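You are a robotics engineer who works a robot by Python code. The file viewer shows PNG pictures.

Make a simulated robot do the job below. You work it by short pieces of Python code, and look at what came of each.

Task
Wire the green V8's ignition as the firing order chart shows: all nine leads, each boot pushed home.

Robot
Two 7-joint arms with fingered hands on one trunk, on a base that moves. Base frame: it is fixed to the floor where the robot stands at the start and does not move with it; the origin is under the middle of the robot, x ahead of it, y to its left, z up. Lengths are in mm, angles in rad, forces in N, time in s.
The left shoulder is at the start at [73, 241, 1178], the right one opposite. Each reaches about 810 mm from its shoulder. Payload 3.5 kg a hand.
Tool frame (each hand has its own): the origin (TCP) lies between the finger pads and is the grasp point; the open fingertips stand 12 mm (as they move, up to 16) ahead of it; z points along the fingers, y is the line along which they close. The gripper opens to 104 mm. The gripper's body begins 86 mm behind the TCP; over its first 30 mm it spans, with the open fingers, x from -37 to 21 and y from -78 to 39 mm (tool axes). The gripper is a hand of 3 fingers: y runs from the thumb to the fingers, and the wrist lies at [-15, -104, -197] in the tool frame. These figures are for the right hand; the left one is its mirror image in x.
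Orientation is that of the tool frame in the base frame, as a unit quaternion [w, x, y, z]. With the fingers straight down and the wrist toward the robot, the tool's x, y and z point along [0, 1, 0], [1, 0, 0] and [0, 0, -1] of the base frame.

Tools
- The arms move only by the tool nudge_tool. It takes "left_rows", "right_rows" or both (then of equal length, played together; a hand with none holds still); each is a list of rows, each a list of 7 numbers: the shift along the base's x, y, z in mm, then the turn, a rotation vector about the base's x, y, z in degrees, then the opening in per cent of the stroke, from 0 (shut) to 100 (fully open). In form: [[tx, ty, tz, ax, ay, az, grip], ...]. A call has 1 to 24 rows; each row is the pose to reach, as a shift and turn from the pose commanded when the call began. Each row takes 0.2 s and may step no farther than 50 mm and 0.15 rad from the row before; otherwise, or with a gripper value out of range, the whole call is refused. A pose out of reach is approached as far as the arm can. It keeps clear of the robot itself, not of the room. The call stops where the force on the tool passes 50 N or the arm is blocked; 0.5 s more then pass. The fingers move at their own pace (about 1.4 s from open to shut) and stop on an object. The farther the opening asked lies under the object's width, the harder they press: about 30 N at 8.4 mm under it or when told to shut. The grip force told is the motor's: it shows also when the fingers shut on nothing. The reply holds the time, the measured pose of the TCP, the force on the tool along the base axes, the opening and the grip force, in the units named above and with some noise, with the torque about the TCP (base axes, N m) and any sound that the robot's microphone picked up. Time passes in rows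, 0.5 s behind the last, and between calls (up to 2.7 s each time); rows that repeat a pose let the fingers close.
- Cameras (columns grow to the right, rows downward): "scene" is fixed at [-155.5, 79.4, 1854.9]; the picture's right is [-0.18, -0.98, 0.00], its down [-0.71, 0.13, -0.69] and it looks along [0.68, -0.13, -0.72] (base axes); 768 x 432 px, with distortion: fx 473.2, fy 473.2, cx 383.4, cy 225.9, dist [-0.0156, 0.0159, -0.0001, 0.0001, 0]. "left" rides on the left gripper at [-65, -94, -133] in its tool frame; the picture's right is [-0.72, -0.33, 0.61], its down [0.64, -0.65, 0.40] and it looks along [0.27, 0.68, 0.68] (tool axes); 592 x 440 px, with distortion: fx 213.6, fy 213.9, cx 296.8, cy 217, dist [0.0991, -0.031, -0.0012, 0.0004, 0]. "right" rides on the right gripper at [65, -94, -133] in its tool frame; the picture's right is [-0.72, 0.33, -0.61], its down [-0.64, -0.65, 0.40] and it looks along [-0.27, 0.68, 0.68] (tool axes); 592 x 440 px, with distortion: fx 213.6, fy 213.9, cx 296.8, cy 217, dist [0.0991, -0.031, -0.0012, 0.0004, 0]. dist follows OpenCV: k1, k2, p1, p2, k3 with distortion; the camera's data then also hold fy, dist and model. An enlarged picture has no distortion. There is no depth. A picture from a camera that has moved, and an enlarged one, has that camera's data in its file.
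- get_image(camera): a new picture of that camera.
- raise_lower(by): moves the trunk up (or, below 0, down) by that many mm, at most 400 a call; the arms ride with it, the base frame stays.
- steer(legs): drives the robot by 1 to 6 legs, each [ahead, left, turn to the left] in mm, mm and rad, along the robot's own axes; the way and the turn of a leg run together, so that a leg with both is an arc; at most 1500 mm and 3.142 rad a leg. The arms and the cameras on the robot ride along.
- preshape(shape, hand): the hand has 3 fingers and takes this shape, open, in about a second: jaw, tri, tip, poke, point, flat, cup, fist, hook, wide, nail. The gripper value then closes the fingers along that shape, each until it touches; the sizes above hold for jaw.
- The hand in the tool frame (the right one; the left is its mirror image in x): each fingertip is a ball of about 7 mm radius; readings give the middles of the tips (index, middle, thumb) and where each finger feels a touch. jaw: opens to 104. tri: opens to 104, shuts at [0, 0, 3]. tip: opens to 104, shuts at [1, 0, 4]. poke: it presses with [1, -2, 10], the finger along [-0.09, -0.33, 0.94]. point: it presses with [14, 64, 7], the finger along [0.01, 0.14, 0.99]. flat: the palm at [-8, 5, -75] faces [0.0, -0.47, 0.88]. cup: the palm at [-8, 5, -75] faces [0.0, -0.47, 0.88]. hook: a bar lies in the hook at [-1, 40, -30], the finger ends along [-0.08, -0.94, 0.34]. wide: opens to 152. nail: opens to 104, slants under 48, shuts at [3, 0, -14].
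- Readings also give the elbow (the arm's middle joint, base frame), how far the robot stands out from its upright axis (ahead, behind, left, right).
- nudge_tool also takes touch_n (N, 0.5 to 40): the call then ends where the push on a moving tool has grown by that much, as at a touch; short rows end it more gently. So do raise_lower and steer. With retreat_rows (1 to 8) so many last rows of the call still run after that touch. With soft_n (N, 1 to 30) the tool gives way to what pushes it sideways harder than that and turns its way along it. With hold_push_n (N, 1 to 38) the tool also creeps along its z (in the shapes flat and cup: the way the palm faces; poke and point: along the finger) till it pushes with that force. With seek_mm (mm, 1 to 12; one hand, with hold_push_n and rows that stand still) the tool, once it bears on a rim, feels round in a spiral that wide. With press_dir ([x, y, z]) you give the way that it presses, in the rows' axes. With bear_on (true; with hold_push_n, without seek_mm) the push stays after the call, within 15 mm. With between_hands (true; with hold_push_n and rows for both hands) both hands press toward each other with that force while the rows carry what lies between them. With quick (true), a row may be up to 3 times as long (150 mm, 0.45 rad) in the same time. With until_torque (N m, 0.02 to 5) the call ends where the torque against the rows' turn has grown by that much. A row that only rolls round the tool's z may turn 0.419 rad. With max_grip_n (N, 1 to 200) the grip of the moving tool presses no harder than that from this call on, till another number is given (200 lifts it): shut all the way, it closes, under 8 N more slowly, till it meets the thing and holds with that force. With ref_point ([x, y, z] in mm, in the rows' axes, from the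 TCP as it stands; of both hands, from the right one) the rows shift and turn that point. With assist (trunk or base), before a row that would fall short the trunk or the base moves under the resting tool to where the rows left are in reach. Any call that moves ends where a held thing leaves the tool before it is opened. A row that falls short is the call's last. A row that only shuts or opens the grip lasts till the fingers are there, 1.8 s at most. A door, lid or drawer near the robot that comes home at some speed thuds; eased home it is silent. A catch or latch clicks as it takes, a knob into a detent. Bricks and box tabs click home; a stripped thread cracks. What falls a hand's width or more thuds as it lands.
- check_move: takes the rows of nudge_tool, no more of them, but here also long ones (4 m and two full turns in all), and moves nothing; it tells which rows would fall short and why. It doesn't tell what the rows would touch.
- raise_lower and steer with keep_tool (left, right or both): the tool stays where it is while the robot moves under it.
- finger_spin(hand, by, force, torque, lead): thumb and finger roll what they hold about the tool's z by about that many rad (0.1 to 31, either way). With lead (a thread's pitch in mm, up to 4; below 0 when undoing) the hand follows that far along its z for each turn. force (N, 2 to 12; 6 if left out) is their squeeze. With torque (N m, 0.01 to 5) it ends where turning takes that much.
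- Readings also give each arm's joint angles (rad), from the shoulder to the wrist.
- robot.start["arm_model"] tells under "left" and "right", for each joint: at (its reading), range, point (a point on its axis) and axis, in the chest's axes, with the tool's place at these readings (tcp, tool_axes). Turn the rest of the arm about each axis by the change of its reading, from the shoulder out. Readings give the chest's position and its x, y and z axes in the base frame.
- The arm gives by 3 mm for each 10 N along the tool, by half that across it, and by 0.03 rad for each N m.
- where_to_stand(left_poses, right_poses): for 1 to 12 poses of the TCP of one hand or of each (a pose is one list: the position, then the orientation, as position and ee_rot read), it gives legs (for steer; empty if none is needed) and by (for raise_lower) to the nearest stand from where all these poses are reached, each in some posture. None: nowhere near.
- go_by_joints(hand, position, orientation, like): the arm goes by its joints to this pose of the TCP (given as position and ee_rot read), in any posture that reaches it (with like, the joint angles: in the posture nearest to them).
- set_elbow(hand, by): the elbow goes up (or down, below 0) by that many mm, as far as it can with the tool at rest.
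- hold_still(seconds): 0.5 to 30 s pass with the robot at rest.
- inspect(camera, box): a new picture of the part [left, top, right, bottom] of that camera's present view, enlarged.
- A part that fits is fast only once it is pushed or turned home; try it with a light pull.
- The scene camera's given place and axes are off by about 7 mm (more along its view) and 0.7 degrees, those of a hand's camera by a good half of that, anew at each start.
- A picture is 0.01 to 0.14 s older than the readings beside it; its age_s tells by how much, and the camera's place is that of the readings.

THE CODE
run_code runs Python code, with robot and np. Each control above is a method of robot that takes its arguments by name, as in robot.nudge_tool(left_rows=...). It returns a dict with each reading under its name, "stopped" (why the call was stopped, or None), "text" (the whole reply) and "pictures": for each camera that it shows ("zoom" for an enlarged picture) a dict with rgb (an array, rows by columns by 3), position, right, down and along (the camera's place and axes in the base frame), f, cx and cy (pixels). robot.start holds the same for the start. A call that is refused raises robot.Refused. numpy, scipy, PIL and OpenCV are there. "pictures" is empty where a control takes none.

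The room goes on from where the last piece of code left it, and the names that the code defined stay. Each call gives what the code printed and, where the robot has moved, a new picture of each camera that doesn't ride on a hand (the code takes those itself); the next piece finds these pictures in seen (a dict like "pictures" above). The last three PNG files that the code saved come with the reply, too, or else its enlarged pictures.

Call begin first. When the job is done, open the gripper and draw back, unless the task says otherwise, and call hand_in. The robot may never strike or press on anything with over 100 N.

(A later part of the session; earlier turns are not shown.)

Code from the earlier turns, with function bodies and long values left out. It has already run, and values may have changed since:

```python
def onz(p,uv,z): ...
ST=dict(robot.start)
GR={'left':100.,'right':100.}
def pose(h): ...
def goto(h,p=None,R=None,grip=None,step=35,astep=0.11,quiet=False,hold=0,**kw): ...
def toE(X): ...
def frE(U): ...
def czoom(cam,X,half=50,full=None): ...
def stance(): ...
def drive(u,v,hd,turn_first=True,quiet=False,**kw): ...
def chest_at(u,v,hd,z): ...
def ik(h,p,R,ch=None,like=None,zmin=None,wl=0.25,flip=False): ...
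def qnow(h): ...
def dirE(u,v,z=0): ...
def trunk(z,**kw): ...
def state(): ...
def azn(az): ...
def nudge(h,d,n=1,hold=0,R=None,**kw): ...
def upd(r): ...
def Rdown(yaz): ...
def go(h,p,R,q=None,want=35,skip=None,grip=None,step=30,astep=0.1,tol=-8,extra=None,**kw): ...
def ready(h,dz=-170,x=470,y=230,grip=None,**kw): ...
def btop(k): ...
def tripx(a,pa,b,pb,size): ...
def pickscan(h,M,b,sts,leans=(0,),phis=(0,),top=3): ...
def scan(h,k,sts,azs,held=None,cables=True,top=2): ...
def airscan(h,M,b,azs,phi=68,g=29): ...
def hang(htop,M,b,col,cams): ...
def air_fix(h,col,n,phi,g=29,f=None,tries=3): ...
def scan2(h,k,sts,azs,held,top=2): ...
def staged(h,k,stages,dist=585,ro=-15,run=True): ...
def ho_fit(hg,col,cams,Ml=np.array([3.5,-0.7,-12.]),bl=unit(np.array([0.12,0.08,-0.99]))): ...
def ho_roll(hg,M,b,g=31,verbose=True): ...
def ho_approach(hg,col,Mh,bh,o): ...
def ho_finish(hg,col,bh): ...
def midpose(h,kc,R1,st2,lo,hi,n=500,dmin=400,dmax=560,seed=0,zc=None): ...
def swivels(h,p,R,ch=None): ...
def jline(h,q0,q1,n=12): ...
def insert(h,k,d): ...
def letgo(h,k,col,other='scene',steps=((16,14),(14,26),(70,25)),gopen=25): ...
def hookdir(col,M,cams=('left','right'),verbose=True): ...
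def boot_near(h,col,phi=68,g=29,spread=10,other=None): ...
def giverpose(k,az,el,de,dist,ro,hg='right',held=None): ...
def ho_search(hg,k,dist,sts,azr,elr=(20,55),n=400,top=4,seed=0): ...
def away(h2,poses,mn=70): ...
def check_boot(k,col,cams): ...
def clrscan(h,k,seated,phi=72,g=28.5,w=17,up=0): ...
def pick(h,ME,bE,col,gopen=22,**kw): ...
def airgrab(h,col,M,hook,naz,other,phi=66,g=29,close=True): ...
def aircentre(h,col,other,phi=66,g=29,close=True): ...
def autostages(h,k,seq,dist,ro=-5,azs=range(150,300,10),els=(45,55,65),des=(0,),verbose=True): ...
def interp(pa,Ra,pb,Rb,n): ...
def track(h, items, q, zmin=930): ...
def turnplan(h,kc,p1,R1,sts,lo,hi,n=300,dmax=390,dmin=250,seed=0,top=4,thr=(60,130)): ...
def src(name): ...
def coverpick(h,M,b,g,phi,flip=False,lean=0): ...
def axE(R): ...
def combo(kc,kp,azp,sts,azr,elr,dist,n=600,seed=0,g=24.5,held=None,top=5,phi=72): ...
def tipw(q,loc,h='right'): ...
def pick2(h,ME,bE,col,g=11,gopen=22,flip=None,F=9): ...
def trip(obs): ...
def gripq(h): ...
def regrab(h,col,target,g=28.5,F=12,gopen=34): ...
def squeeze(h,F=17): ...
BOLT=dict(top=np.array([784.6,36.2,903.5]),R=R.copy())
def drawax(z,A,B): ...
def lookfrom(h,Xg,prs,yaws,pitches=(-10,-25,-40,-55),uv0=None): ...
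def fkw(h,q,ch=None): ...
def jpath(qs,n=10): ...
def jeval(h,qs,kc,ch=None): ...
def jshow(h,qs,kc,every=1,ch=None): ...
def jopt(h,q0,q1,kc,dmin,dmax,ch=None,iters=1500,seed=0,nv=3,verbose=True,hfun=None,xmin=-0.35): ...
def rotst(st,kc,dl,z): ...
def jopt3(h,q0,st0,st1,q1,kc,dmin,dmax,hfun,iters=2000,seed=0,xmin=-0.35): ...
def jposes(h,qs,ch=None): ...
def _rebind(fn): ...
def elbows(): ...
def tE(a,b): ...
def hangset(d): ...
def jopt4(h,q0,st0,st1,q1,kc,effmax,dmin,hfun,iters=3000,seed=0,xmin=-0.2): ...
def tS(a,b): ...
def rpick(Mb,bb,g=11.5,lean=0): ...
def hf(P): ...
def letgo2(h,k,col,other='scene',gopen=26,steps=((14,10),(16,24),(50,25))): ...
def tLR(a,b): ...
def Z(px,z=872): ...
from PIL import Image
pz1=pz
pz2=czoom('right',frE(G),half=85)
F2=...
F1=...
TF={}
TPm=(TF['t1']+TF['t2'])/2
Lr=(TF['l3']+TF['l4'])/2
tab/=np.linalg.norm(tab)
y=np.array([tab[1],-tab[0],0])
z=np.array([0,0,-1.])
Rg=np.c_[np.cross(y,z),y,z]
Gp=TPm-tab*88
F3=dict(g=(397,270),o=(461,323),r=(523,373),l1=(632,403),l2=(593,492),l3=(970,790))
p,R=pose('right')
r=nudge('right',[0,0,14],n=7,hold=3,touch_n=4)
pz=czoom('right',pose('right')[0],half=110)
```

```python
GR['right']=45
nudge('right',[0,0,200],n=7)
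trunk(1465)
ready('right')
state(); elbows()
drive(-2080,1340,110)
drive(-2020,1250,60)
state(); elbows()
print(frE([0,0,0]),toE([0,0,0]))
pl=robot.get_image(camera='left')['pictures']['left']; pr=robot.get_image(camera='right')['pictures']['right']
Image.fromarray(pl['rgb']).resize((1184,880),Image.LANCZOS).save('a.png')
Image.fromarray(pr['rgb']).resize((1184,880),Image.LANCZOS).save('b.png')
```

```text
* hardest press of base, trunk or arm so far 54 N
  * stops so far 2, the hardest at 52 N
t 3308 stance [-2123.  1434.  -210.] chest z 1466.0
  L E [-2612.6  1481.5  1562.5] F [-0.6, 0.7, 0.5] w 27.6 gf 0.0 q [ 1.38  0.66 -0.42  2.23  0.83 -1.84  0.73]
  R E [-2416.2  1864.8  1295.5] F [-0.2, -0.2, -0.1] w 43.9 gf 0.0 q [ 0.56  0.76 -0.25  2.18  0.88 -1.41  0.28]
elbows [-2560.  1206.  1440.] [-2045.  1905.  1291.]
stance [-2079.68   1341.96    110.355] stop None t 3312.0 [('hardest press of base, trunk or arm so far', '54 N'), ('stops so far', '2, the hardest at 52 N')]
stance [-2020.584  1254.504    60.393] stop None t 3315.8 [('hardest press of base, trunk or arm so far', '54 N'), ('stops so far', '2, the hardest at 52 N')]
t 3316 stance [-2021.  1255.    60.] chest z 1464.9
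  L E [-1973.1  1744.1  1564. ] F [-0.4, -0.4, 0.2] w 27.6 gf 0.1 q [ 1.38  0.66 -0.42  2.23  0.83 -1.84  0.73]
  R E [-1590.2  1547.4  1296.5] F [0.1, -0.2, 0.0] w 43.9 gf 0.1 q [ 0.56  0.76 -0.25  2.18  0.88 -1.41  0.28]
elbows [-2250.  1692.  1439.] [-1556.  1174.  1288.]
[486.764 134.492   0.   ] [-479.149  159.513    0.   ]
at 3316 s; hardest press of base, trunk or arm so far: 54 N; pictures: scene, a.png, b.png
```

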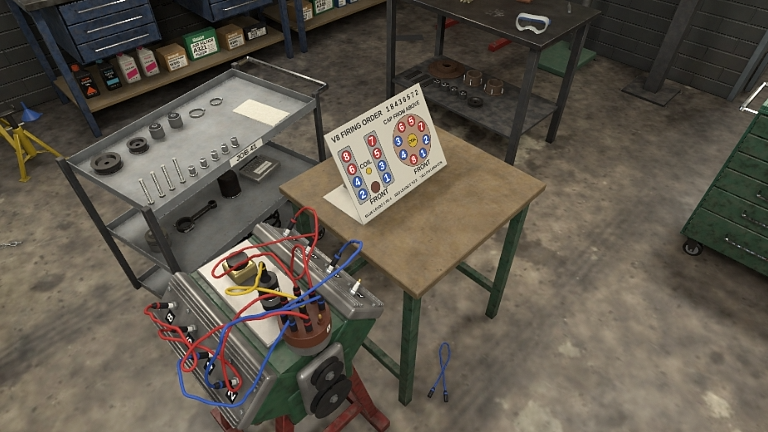

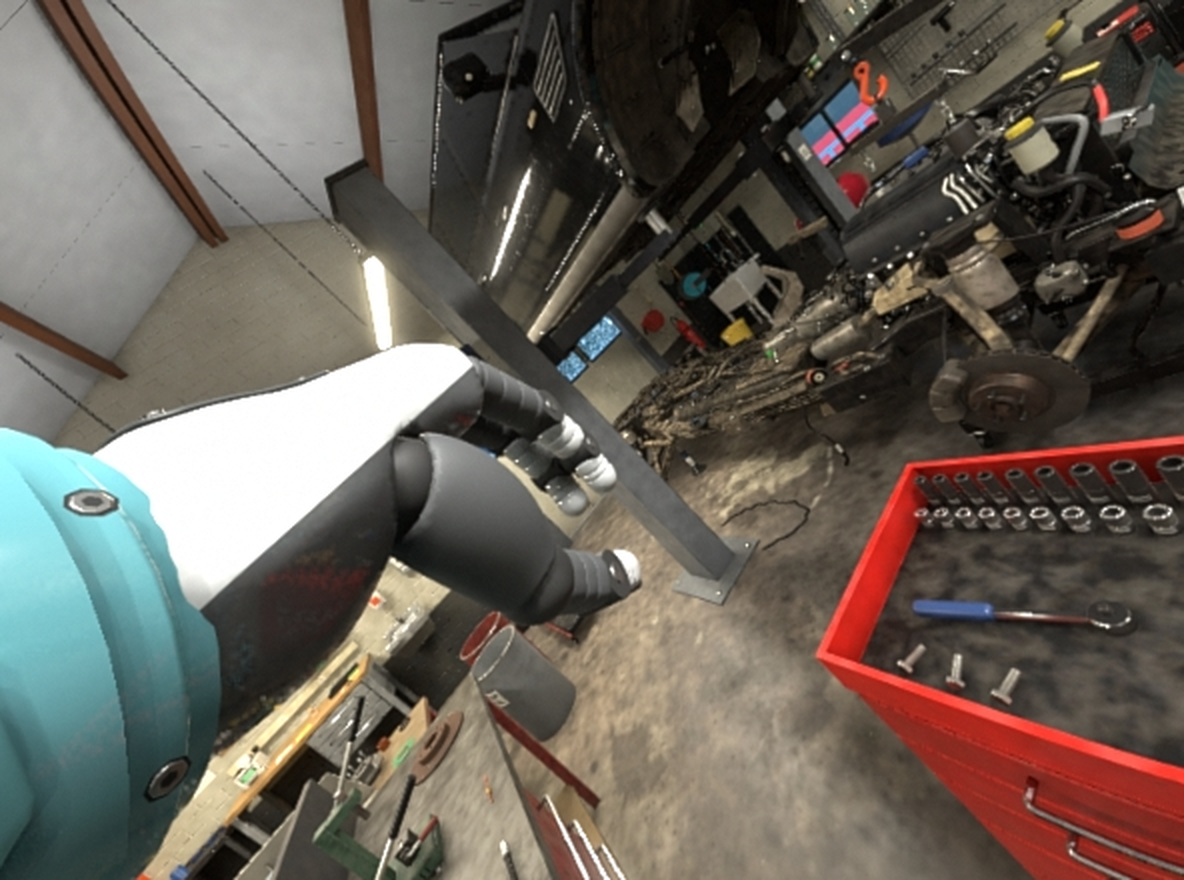

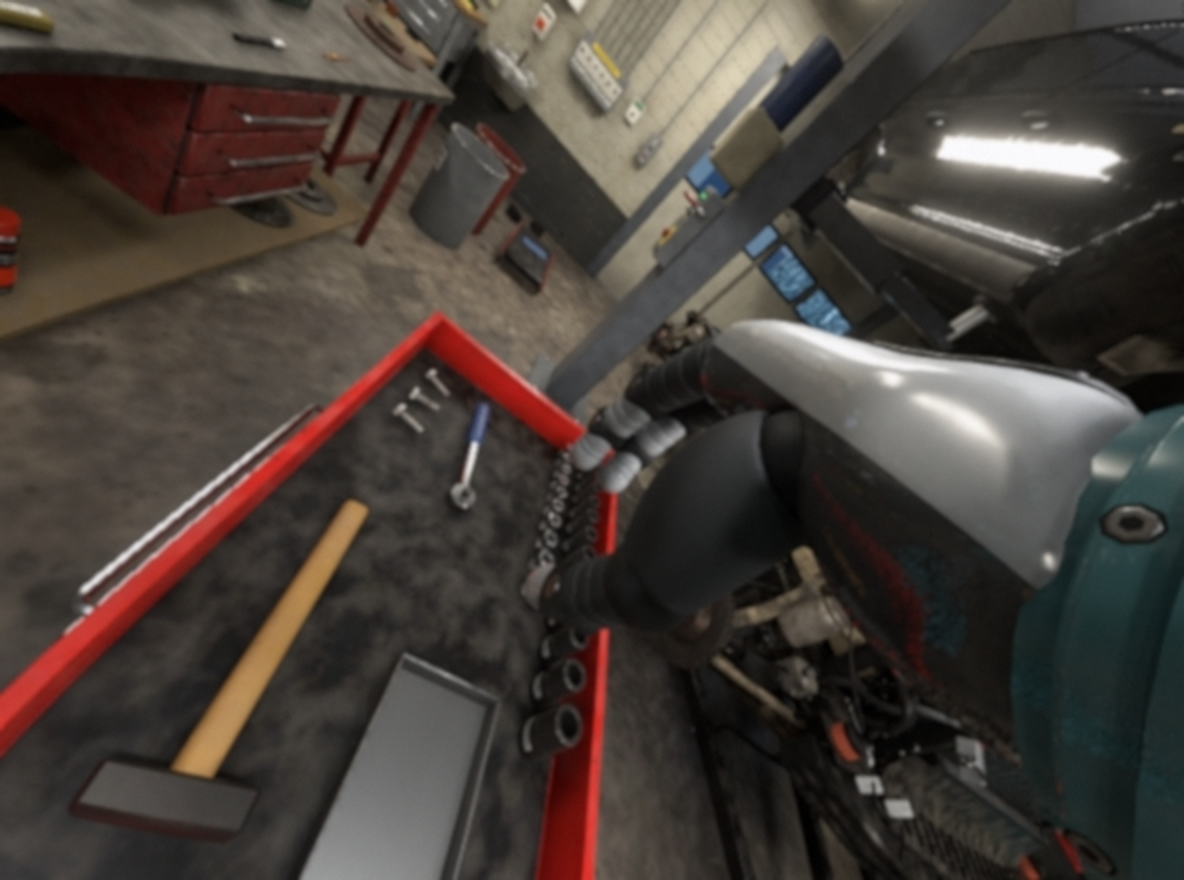

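```python
pr1=pr
nudge('right',dirE(-90,-60,0),n=4)
pr2=robot.get_image(camera='right')['pictures']['right']
Image.fromarray(pr2['rgb']).resize((1184,880),Image.LANCZOS).save('b.png')
state()
```

```text
t 3317 stance [-2020.  1254.    60.] chest z 1465.9
  L E [-1974.2  1743.   1563.7] F [-0.4, 0.2, 0.9] w 27.6 gf 0.1 q [ 1.38  0.66 -0.42  2.23  0.83 -1.84  0.73]
  R E [-1592.7  1548.6  1296.3] F [0.2, -0.3, -0.5] w 43.9 gf 0.0 q [ 0.55  0.76 -0.25  2.19  0.88 -1.41  0.28]
at 3317 s; hardest press of base, trunk or arm so far: 54 N; pictures: scene, b.png
```

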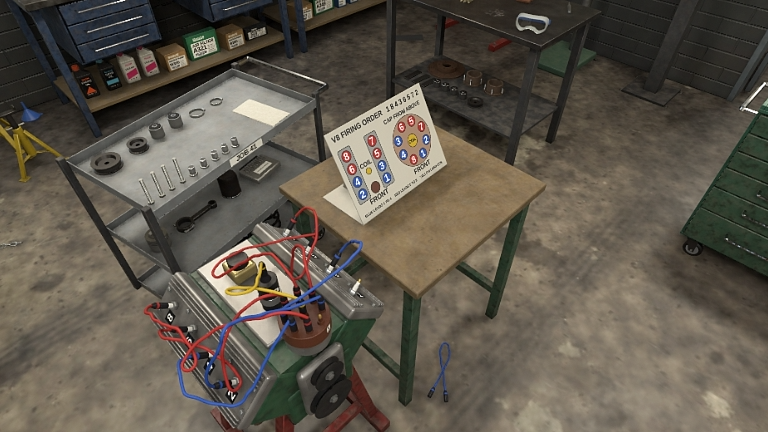

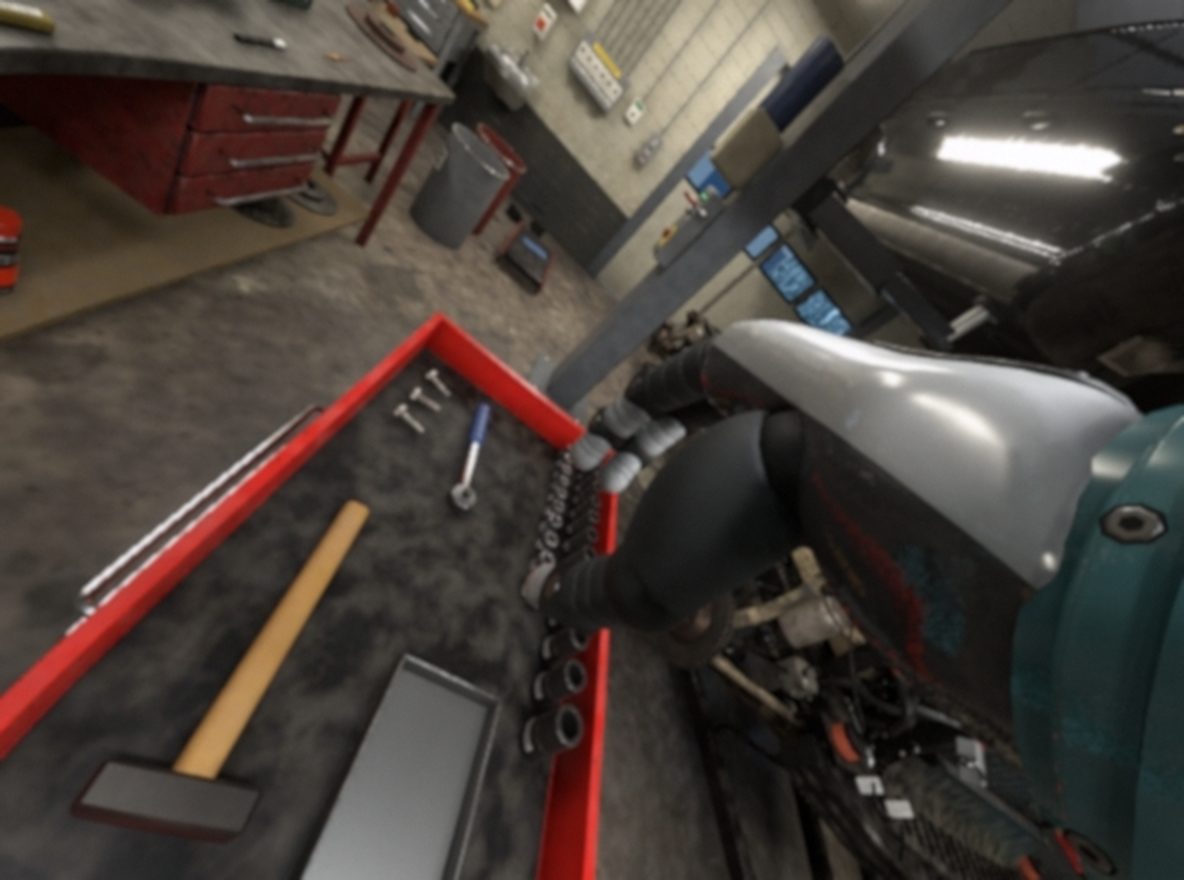

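```python
pr=pr1
print(tLR((1110,617),(463,495))); print(tLR((820,655),(439,315))); print(tLR((918,607),(484,406)))
for n,px in dict(hend=(355,510),neck=(197,765),head=(165,797),t1=(405,655),t2=(500,700),t3=(305,875)).items():
    print(n,toE(onz(pr1,np.array(px)/2,915)).round())
```

```text
[-1530.  1910.   874.]
[-1736.  2207.   929.]
[-1572.  2127.   878.]
hend [-1644.  1767.   915.]
neck [-1622.  1531.   915.]
head [-1627.  1511.   915.]
t1 [-1517.  1651.   915.]
t2 [-1394.  1652.   915.]
t3 [-1516.  1494.   915.]
at 3317 s; hardest press of base, trunk or arm so far: 54 N; pictures: none, as the robot has not moved
```

```python
hE=toE(onz(pr1,np.array((355,510))/2,880)); nE=toE(onz(pr1,np.array((197,765))/2,880)); print(hE,nE)
ha=(hE-nE)/np.linalg.norm(hE-nE); Gh=nE+ha*110
y=dirE(ha[1],-ha[0],0); z=np.array([0,0,-1.]); Rg=np.c_[np.cross(y,z),y,z]
for cz in (1200,1260,1320):
    ch=chest_at(*stance(),cz)
    for dz in (0,150):
        s=ik('right',frE(Gh+[0,0,dz]),Rg,ch=ch,zmin=1050)
        print(cz,dz,None if s is None else {k:(np.round(v,2) if k!='elbow' else toE(v).round()) for k,v in s.items() if k!='wrist'})
```

```text
[-1642.902  1791.408   880.   ] [-1618.865  1538.346   880.   ]
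1200 0 {'q': array([ 1.77,  0.28, -2.06,  1.6 ,  1.14, -1.54,  2.38]), 'score': np.float64(0.34), 'marg': np.float64(0.46), 'clr': np.float64(162.39), 'elbow': array([-1579.,  1425.,  1203.])}
1200 150 {'q': array([ 2.18,  0.29, -2.08,  1.68,  1.48, -1.58,  2.25]), 'score': np.float64(0.32), 'marg': np.float64(0.43), 'clr': np.float64(131.74), 'elbow': array([-1589.,  1400.,  1319.])}
1260 0 {'q': array([ 1.5 ,  0.26, -1.95,  1.42,  0.95, -1.54,  2.3 ]), 'score': np.float64(0.36), 'marg': np.float64(0.47), 'clr': np.float64(163.66), 'elbow': array([-1594.,  1412.,  1199.])}
1260 150 {'q': array([ 1.97,  0.28, -2.08,  1.61,  1.34, -1.55,  2.27]), 'score': np.float64(0.34), 'marg': np.float64(0.45), 'clr': np.float64(152.22), 'elbow': array([-1591.,  1405.,  1332.])}
1320 0 {'q': array([ 1.11,  0.22, -1.58,  1.17,  0.55, -1.56,  2.07]), 'score': np.float64(0.38), 'marg': np.float64(0.44), 'clr': np.float64(132.66), 'elbow': array([-1629.,  1380.,  1170.])}
1320 150 {'q': array([ 1.75,  0.25, -2.06,  1.5 ,  1.2 , -1.52,  2.27]), 'score': np.float64(0.34), 'marg': np.float64(0.49), 'clr': np.float64(162.28), 'elbow': array([-1599.,  1405.,  1342.])}
at 3317 s; hardest press of base, trunk or arm so far: 54 N; pictures: none, as the robot has not moved
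```

```python
y=azn(35); print(y, dirE(np.cos(np.radians(35)),np.sin(np.radians(35))))
y=dirE(np.cos(np.radians(30)),np.sin(np.radians(30))); Rg=np.c_[np.cross(y,z),y,z]
trunk(1300)
goto('right',frE(Gh+[0,0,140]),Rg,grip=0)
pr3=robot.get_image(camera='right')['pictures']['right']
Image.fromarray(pr3['rgb']).resize((1184,880),Image.LANCZOS).save('b.png'); elbows()
```

```text
[0.361 0.933 0.   ] [0.361 0.933 0.   ]
  * hardest press of base, trunk or arm so far 54 N
  * stops so far 2, the hardest at 52 N
t=3322.0 stop=None
  R p=[-1785.1, 594.6, 1018.4] F=[0.6, -0.2, 0.3] w=0.2 gf=11.9 q=[0.84, 0.25, -0.76, 1.71, 0.08, -1.9, 1.17]
  * right joints allow a turn about the tool's z of: [0.175, -2.793]
  * hardest press of base, trunk or arm so far: 54 N
  * stops so far: 2, the hardest at 52 N
elbows [-2235.  1709.  1277.] [-1631.  1342.  1103.]
at 3322 s; hardest press of base, trunk or arm so far: 54 N; pictures: scene, b.png
```

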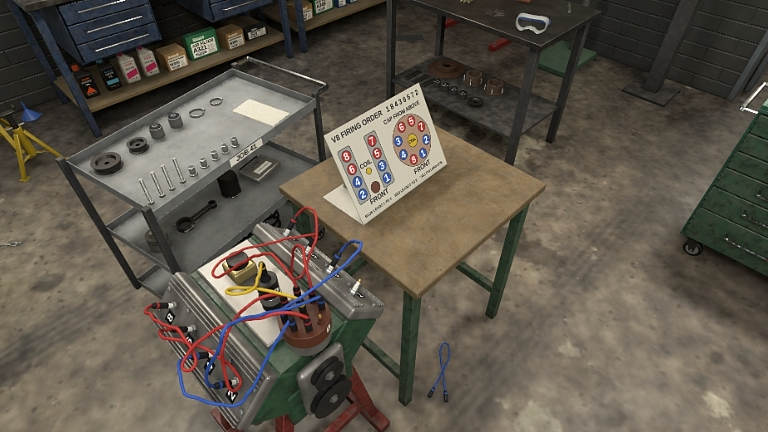

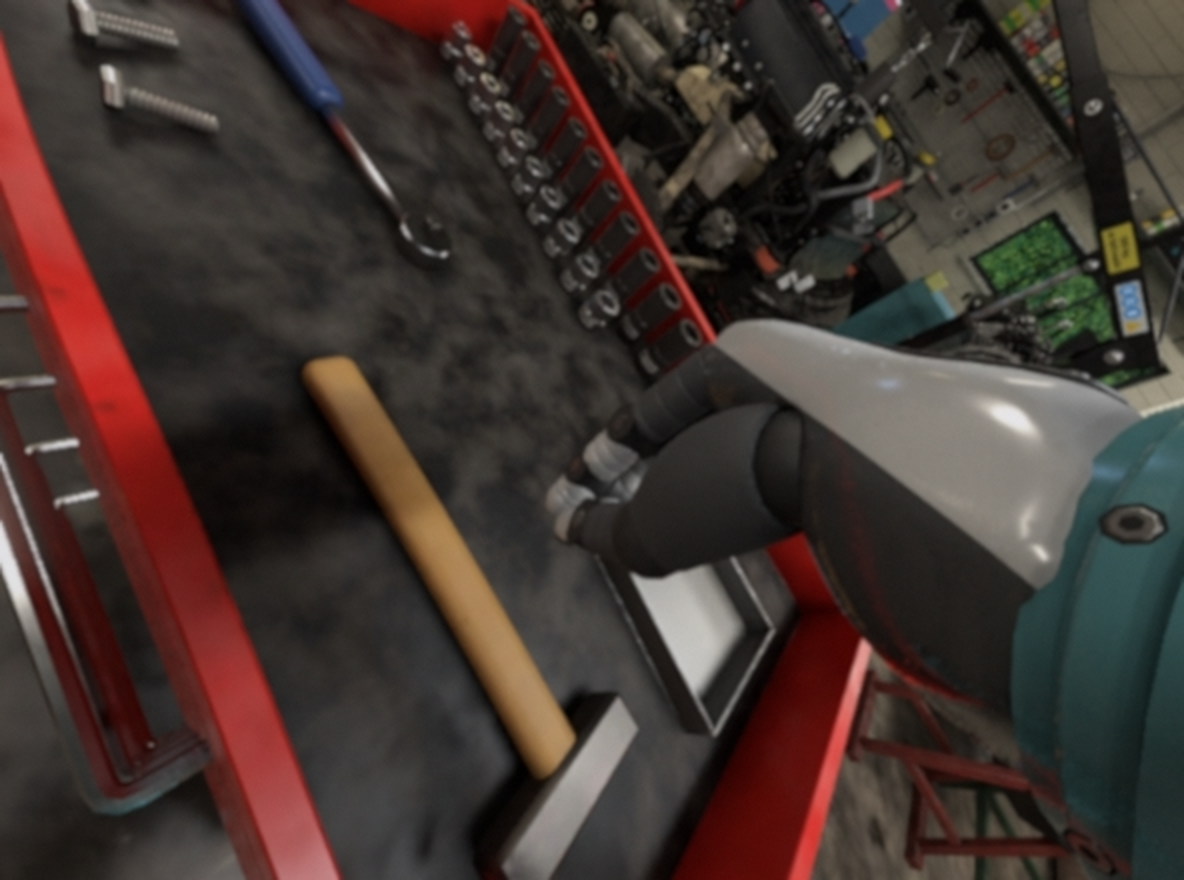

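```python
A=trip([(pr1,np.array((357,507))/2),(pr3,np.array((326,364))/2)]); B=trip([(pr1,np.array((196,772))/2),(pr3,np.array((557,758))/2)])
print(toE(A).round(),toE(B).round())
Gh2=(A+B)/2
set_=upd(robot.set_elbow(hand='right',by=80)); elbows()
goto('right',Gh2+[0,0,60],Rg,quiet=True,touch_n=3); print(toE(pose('right')[0]),ST['stopped'])
r=nudge('right',[0,0,-75],n=15,touch_n=2); print(r['stopped'],toE(pose('right')[0]),ST['right_contact_force'])
pz=czoom('right',pose('right')[0],half=90); Image.fromarray(pz['rgb']).save('a.png')
```

```text
[-1642.  1800.   878.] [-1619.  1532.   891.]
elbows [-2235.  1709.  1276.] [-1565.  1346.  1181.]
[-1629.139  1667.079   945.   ] None
stopped in row 14 (right hand): the force on the tool changed by as much as was asked; the commanded pose now lies on the row's line, as far along as the tool got [-1628.611  1667.327   885.2  ] [0.3, -0.8, -0.6]
at 3330 s; hardest press of base, trunk or arm so far: 54 N; pictures: scene, a.png
```

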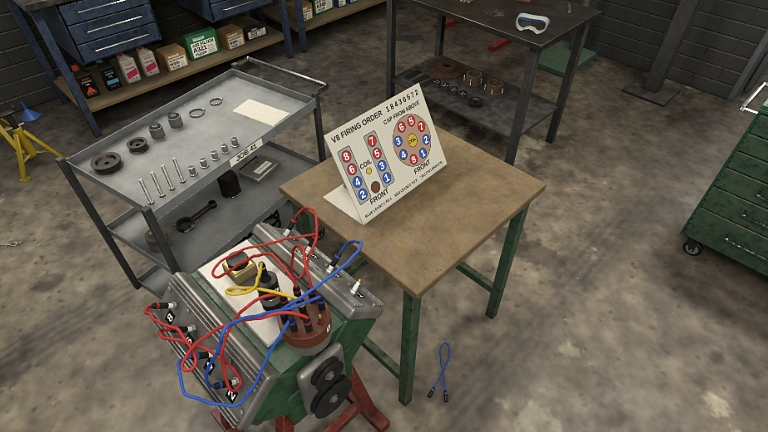

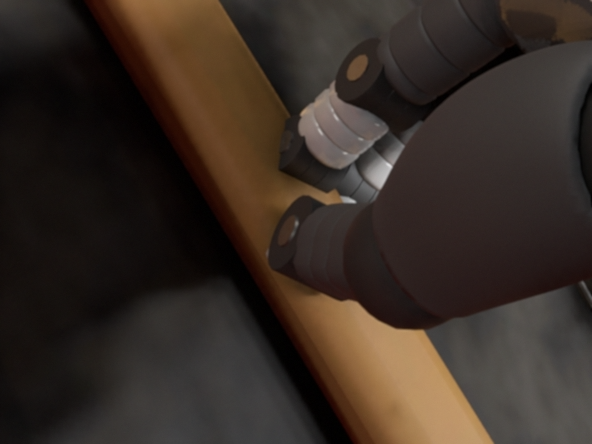

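```python
GR['right']=25
nudge('right',[0,0,180],n=6)
trunk(1465)
ready('right'); ready('left')
state(); elbows()
drive(-1950,1000,20,turn_first=False)
drive(-1500,600,-35,turn_first=False)
drive(-900,-200,-35)
state(); elbows()
```

```text
* hardest press of base, trunk or arm so far 54 N
  * stops so far 2, the hardest at 52 N
t 3339 stance [-2020.  1254.    60.] chest z 1463.8
  L E [-1987.8  1776.6  1295.8] F [0.4, 0.0, 0.0] w 27.6 gf 0.1 q [ 0.65  0.92 -0.42  2.17  0.94 -1.25  0.38]
  R E [-1587.7  1548.5  1295.9] F [-0.4, -0.1, -0.2] w 25.6 gf 0.0 q [ 0.59  0.84 -0.32  2.18  0.91 -1.34  0.32]
elbows [-2355.  1626.  1325.] [-1539.  1167.  1305.]
stance [-1954.047   999.727    18.968] stop None t 3343.3 [('hardest press of base, trunk or arm so far', '54 N'), ('stops so far', '2, the hardest at 52 N')]
stance [-1501.222   601.147   -33.858] stop None t 3349.2 [('hardest press of base, trunk or arm so far', '54 N'), ('stops so far', '2, the hardest at 52 N')]
stance [-906.785 -195.183  -34.89 ] stop None t 3355.3 [('hardest press of base, trunk or arm so far', '54 N'), ('stops so far', '2, the hardest at 52 N')]
t 3355 stance [-907. -195.  -35.] chest z 1462.8
  L E [-389.8 -277.7 1297.3] F [0.1, -0.8, -0.2] w 27.6 gf 0.0 q [ 0.65  0.92 -0.42  2.17  0.94 -1.25  0.38]
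  R E [-655.9 -654.7 1296.5] F [-0.2, -0.2, 0.3] w 25.6 gf 0.0 q [ 0.58  0.84 -0.31  2.18  0.92 -1.34  0.32]
elbows [-506.  100. 1326.] [-1040.  -663.  1305.]
at 3355 s; hardest press of base, trunk or arm so far: 54 N; pictures: scene
```

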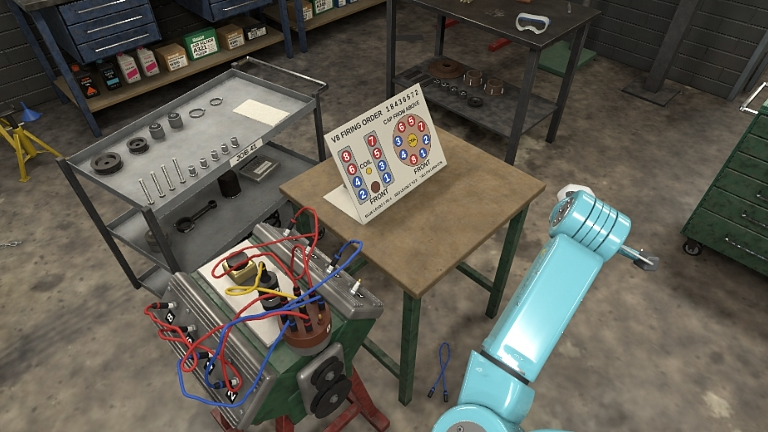

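```python
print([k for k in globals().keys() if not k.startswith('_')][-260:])
p=robot.inspect(camera='scene',box=[50,50,330,260])['pictures']['zoom']; Image.fromarray(p['rgb']).resize((1400,int(1400*p['rgb'].shape[0]/p['rgb'].shape[1])),Image.LANCZOS).save('a.png'); pcart=p
p=robot.inspect(camera='scene',box=[300,70,480,240])['pictures']['zoom']; Image.fromarray(p['rgb']).resize((1000,int(1000*p['rgb'].shape[0]/p['rgb'].shape[1])),Image.LANCZOS).save('b.png'); pchart=p
print(pcart['rgb'].shape,pchart['rgb'].shape)
```

```text
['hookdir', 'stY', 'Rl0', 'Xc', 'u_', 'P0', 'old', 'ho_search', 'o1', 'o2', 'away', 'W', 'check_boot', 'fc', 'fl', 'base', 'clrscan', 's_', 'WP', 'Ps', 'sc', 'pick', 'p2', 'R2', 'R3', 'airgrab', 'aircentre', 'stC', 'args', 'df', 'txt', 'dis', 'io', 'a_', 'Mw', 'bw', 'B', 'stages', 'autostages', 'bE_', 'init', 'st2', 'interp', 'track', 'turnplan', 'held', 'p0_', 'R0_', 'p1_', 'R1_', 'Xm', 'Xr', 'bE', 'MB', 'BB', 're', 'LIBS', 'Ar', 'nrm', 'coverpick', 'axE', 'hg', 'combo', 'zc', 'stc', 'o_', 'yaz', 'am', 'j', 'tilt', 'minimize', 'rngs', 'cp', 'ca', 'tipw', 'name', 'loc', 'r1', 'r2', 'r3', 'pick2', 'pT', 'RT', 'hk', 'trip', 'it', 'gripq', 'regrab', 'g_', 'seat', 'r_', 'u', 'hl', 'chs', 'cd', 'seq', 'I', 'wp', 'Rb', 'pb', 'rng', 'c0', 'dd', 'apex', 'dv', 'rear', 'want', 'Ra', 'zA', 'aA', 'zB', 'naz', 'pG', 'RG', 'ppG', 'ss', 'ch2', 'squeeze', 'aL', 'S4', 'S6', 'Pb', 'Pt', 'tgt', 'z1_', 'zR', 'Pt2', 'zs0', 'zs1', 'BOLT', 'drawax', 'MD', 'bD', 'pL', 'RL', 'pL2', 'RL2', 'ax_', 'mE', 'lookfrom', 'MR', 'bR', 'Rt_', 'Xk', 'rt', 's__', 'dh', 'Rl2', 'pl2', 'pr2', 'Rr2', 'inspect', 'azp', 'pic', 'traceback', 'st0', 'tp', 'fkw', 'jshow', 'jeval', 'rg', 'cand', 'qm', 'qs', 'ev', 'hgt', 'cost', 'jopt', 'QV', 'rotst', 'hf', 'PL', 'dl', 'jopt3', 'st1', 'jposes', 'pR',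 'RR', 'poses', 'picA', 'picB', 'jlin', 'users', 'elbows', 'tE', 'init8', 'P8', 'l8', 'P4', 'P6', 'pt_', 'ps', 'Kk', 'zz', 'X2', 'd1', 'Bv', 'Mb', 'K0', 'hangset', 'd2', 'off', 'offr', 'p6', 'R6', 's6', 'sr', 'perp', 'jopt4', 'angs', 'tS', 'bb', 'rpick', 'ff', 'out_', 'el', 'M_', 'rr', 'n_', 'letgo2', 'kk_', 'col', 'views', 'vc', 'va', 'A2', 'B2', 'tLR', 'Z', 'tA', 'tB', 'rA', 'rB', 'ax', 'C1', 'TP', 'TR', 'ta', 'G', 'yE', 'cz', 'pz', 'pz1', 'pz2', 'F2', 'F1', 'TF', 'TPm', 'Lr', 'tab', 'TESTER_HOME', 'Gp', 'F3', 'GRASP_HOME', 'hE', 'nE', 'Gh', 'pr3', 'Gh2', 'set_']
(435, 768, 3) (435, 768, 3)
at 3355 s; hardest press of base, trunk or arm so far: 54 N; pictures: a.png, b.png
```

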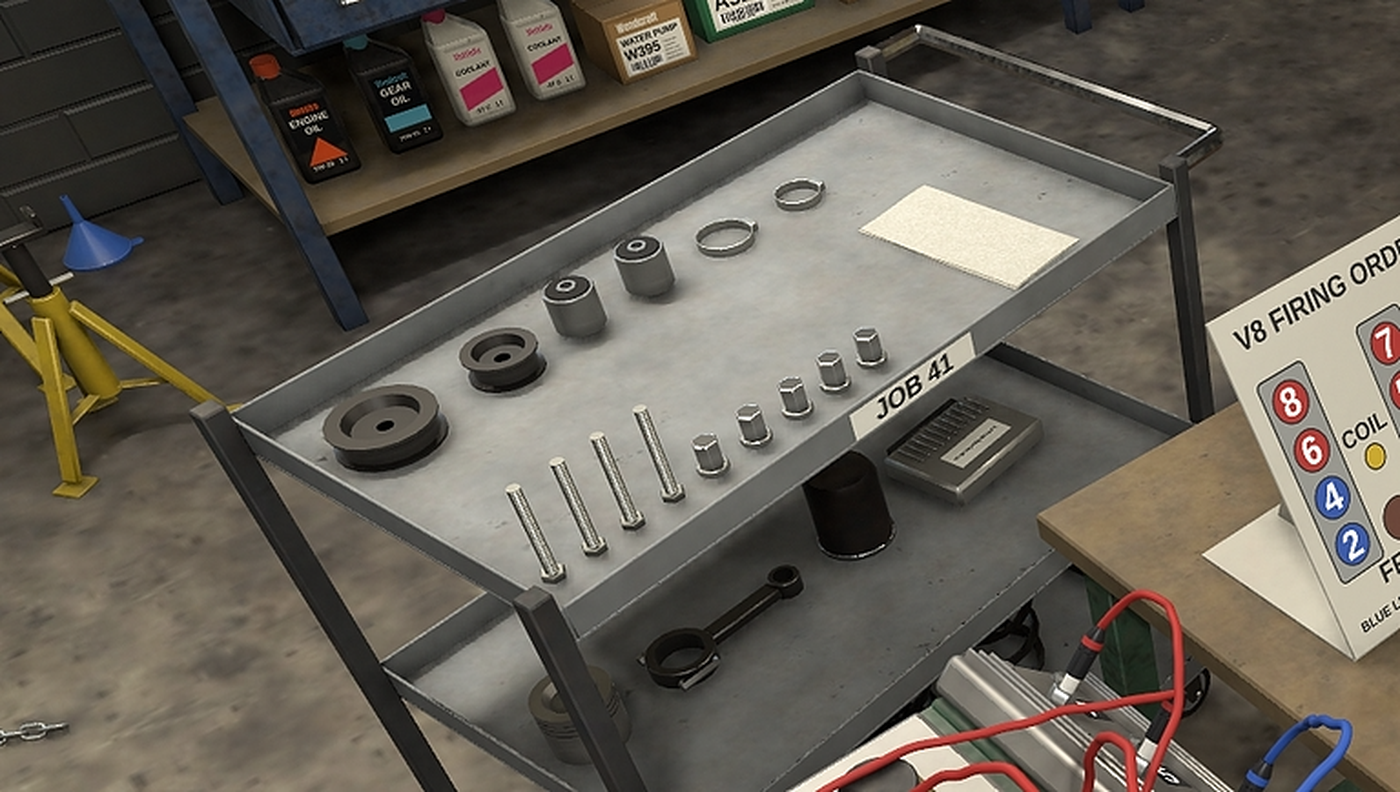

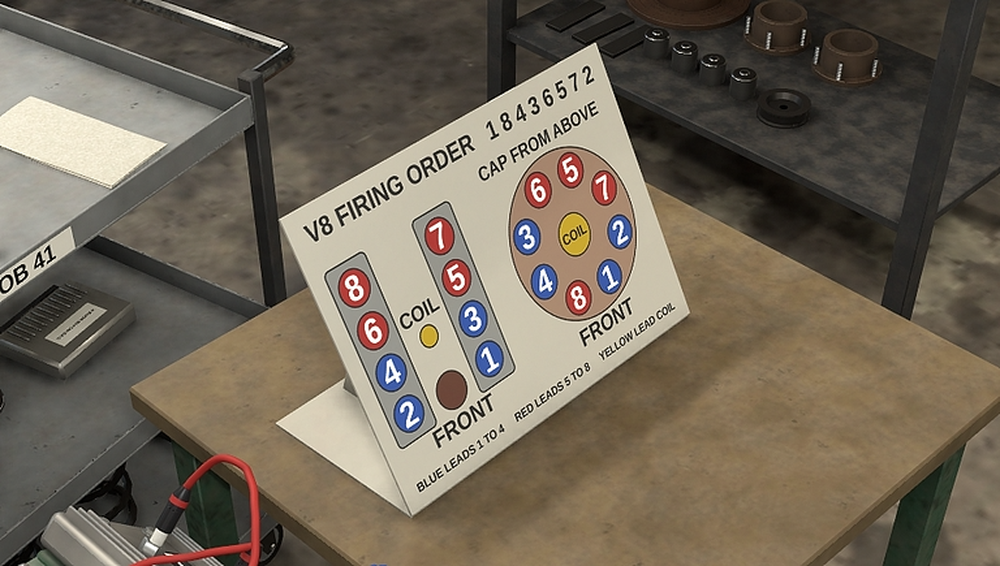

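```python
print(BOLT)
k=768/1000
for n,px,z_ in [('bl',(412,515),801),('br',(690,313),801),('fl',(276,423),802),('tl',(279,218),1065),('tr',(597,43),1065)]:
    print(n,toE(onz(pchart,np.array(px)*k,z_)).round())
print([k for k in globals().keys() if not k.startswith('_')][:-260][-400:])
```

```text
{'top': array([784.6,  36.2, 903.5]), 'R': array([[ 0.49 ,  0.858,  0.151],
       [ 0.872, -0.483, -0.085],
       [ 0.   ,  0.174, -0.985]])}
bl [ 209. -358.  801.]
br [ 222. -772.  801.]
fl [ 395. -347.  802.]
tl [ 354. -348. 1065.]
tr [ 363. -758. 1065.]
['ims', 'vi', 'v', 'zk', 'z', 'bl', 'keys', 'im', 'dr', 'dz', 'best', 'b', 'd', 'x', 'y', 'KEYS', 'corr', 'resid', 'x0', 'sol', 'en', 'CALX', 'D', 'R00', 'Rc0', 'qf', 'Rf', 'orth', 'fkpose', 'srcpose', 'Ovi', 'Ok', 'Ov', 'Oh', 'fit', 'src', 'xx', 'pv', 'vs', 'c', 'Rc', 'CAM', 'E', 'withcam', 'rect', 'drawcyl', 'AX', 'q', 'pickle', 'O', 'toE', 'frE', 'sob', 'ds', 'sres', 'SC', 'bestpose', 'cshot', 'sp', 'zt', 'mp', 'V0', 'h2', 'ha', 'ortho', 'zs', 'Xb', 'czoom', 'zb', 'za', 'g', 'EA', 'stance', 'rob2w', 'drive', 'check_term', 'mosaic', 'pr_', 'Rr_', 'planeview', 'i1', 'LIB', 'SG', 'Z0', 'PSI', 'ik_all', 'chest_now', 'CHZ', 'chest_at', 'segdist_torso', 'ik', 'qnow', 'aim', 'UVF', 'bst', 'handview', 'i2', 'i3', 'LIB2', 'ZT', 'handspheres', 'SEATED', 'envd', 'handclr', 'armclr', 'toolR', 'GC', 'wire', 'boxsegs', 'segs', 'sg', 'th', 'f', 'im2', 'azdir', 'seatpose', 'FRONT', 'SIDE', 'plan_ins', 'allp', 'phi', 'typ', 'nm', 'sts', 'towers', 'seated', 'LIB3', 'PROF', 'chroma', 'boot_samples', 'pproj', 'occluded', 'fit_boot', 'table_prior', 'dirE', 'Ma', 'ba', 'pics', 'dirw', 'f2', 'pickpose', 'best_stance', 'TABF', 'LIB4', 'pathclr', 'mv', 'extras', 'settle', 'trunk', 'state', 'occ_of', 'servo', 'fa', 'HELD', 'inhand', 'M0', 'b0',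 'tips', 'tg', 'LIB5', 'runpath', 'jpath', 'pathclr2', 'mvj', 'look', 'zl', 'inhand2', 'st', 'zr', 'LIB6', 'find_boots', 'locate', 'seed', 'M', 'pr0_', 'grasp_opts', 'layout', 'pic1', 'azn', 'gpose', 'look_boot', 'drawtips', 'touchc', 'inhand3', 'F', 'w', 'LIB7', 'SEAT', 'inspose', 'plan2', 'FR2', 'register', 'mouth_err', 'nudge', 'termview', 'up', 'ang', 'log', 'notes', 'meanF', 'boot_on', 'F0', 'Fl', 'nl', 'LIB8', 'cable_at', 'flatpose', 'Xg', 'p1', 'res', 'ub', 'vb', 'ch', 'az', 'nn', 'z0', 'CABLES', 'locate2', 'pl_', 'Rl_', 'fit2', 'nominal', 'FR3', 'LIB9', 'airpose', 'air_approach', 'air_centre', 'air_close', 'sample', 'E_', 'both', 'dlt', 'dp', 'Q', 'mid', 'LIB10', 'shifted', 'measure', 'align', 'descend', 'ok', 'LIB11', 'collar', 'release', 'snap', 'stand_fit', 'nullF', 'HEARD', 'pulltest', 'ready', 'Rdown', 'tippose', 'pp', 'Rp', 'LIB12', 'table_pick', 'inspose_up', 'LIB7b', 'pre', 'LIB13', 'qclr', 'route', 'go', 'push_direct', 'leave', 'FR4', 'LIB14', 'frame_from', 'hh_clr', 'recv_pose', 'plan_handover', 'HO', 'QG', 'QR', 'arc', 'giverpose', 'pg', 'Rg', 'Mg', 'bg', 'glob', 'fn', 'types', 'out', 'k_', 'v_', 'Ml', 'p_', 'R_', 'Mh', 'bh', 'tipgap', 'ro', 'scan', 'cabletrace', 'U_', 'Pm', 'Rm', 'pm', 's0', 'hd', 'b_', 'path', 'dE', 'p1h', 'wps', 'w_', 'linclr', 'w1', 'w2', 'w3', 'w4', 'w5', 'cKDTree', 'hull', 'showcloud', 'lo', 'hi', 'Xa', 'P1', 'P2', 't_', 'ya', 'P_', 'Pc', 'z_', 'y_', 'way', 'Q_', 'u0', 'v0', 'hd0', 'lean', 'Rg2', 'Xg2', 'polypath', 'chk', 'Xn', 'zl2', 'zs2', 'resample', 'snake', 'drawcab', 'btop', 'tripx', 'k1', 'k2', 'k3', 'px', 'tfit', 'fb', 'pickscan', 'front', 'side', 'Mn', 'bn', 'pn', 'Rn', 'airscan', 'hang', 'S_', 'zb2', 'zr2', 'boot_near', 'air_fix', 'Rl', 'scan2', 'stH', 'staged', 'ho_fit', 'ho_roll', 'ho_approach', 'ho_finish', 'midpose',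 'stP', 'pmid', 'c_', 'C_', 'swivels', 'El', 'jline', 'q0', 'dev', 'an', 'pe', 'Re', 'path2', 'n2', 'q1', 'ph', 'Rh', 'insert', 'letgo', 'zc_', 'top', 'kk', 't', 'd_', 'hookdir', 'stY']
at 3355 s; hardest press of base, trunk or arm so far: 54 N; pictures: none, as the robot has not moved
```

```python
drive(-700,-500,0); drive(-420,-500,0)
ready('left',dz=-60,x=430,y=260)
trunk(1320)
zc_=dirE(0.877,0,-0.48); yc_=dirE(0.48,0,0.877); Rc_=np.c_[np.cross(yc_,zc_),yc_,zc_]
Pc_=frE([340,-680,1026.])
s=ik('right',Pc_,Rc_,like=qnow('right'),zmin=1000); print(s)
go('right',Pc_-zc_*70,Rc_,grip=0)
state(); elbows()
```

```text
stance [-699.007 -501.851    0.519] stop None t 3359.7 [('hardest press of base, trunk or arm so far', '54 N'), ('stops so far', '2, the hardest at 52 N')]
stance [-413.982 -495.588    0.404] stop None t 3362.3 [('hardest press of base, trunk or arm so far', '54 N'), ('stops so far', '2, the hardest at 52 N')]
  * hardest press of base, trunk or arm so far 54 N
  * stops so far 2, the hardest at 52 N
{'q': array([ 1.048,  0.224, -1.449,  0.605, -1.232, -0.739,  2.55 ]), 'score': np.float64(-0.33336013400574727), 'marg': np.float64(0.2545461779216781), 'clr': np.float64(127.51064897823684), 'elbow': array([ 820.349, -572.867, 1161.592]), 'wrist': array([ 970.915, -377.621, 1029.052])}
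t 3370 stance [-414. -496.    0.] chest z 1320.8
  L E [  15.5 -232.2 1260.6] F [1.1, 0.6, -0.6] w 27.6 gf 0.1 q [ 0.92  1.12 -0.3   2.27  1.3  -1.43  0.46]
  R E [ 280.2 -679.8 1056.7] F [0.7, 0.8, -0.5] w 0.2 gf 12.3 q [ 0.47 -0.06 -0.04  1.26  1.02  0.07 -1.07]
elbows [-252.   14. 1251.] [-224. -715. 1056.]
at 3370 s; hardest press of base, trunk or arm so far: 54 N; pictures: scene
```

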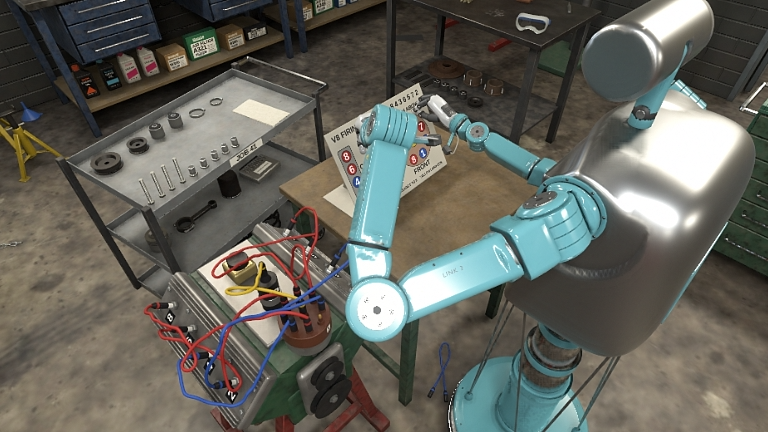

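```python
p0=robot.inspect(camera='scene',box=[300,70,480,240])['pictures']['zoom']
r=nudge('right',zc_*72,n=18,touch_n=4); print(r['stopped'],toE(pose('right')[0]),ST['right_contact_force'])
p1_=robot.inspect(camera='scene',box=[300,70,480,240])['pictures']['zoom']
Image.fromarray(np.vstack([p0['rgb'],p1_['rgb']])).save('a.png')
```

```text
None [ 342.423 -680.225 1024.   ] [-1.3, -0.1, 0.5]
at 3374 s; hardest press of base, trunk or arm so far: 54 N; pictures: scene, a.png
```

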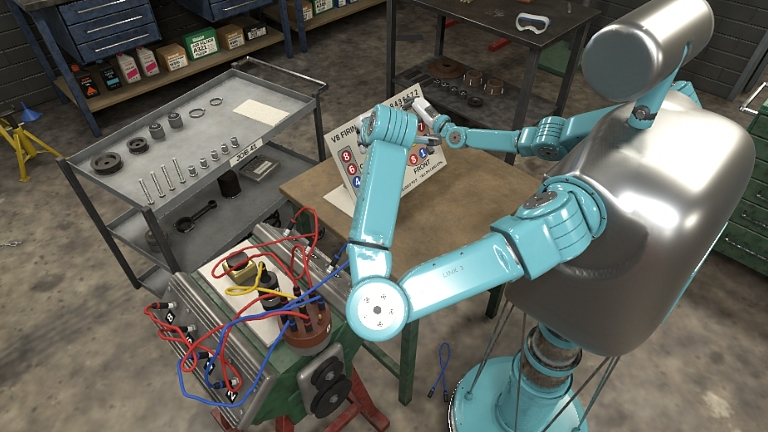

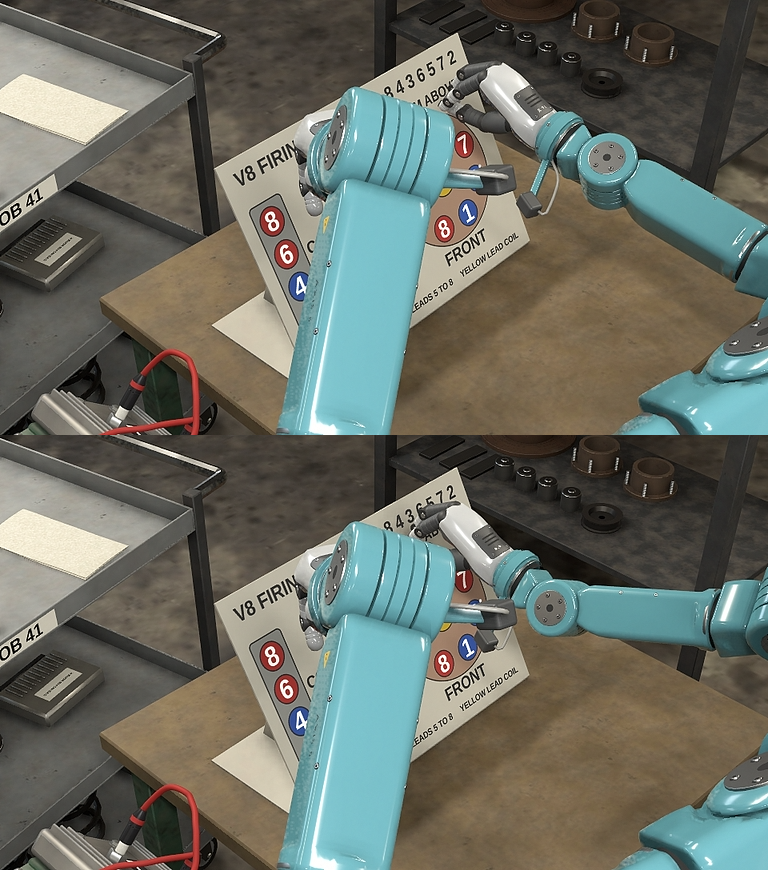

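```python
r=nudge('right',zc_*6,n=4,hold=3,touch_n=4); print(r['stopped'],toE(pose('right')[0]),ST['right_contact_force'],ST.get('right_mean force'),ST.get('right_touch'))
nudge('right',-zc_*80,n=6)
p2_=robot.inspect(camera='scene',box=[300,70,480,240])['pictures']['zoom']
a=p0['rgb'].astype(float).mean(2); b=p2_['rgb'].astype(float).mean(2)
Image.fromarray(np.dstack([a,b,b]).astype('uint8')).resize((1536,870),Image.LANCZOS).save('a.png')
```

```text
None [ 346.085 -679.792 1021.2  ] [-1.3, -1.0, 2.2] [-0.98, -1.4, 2.19] None
at 3377 s; hardest press of base, trunk or arm so far: 54 N; pictures: scene, a.png
```

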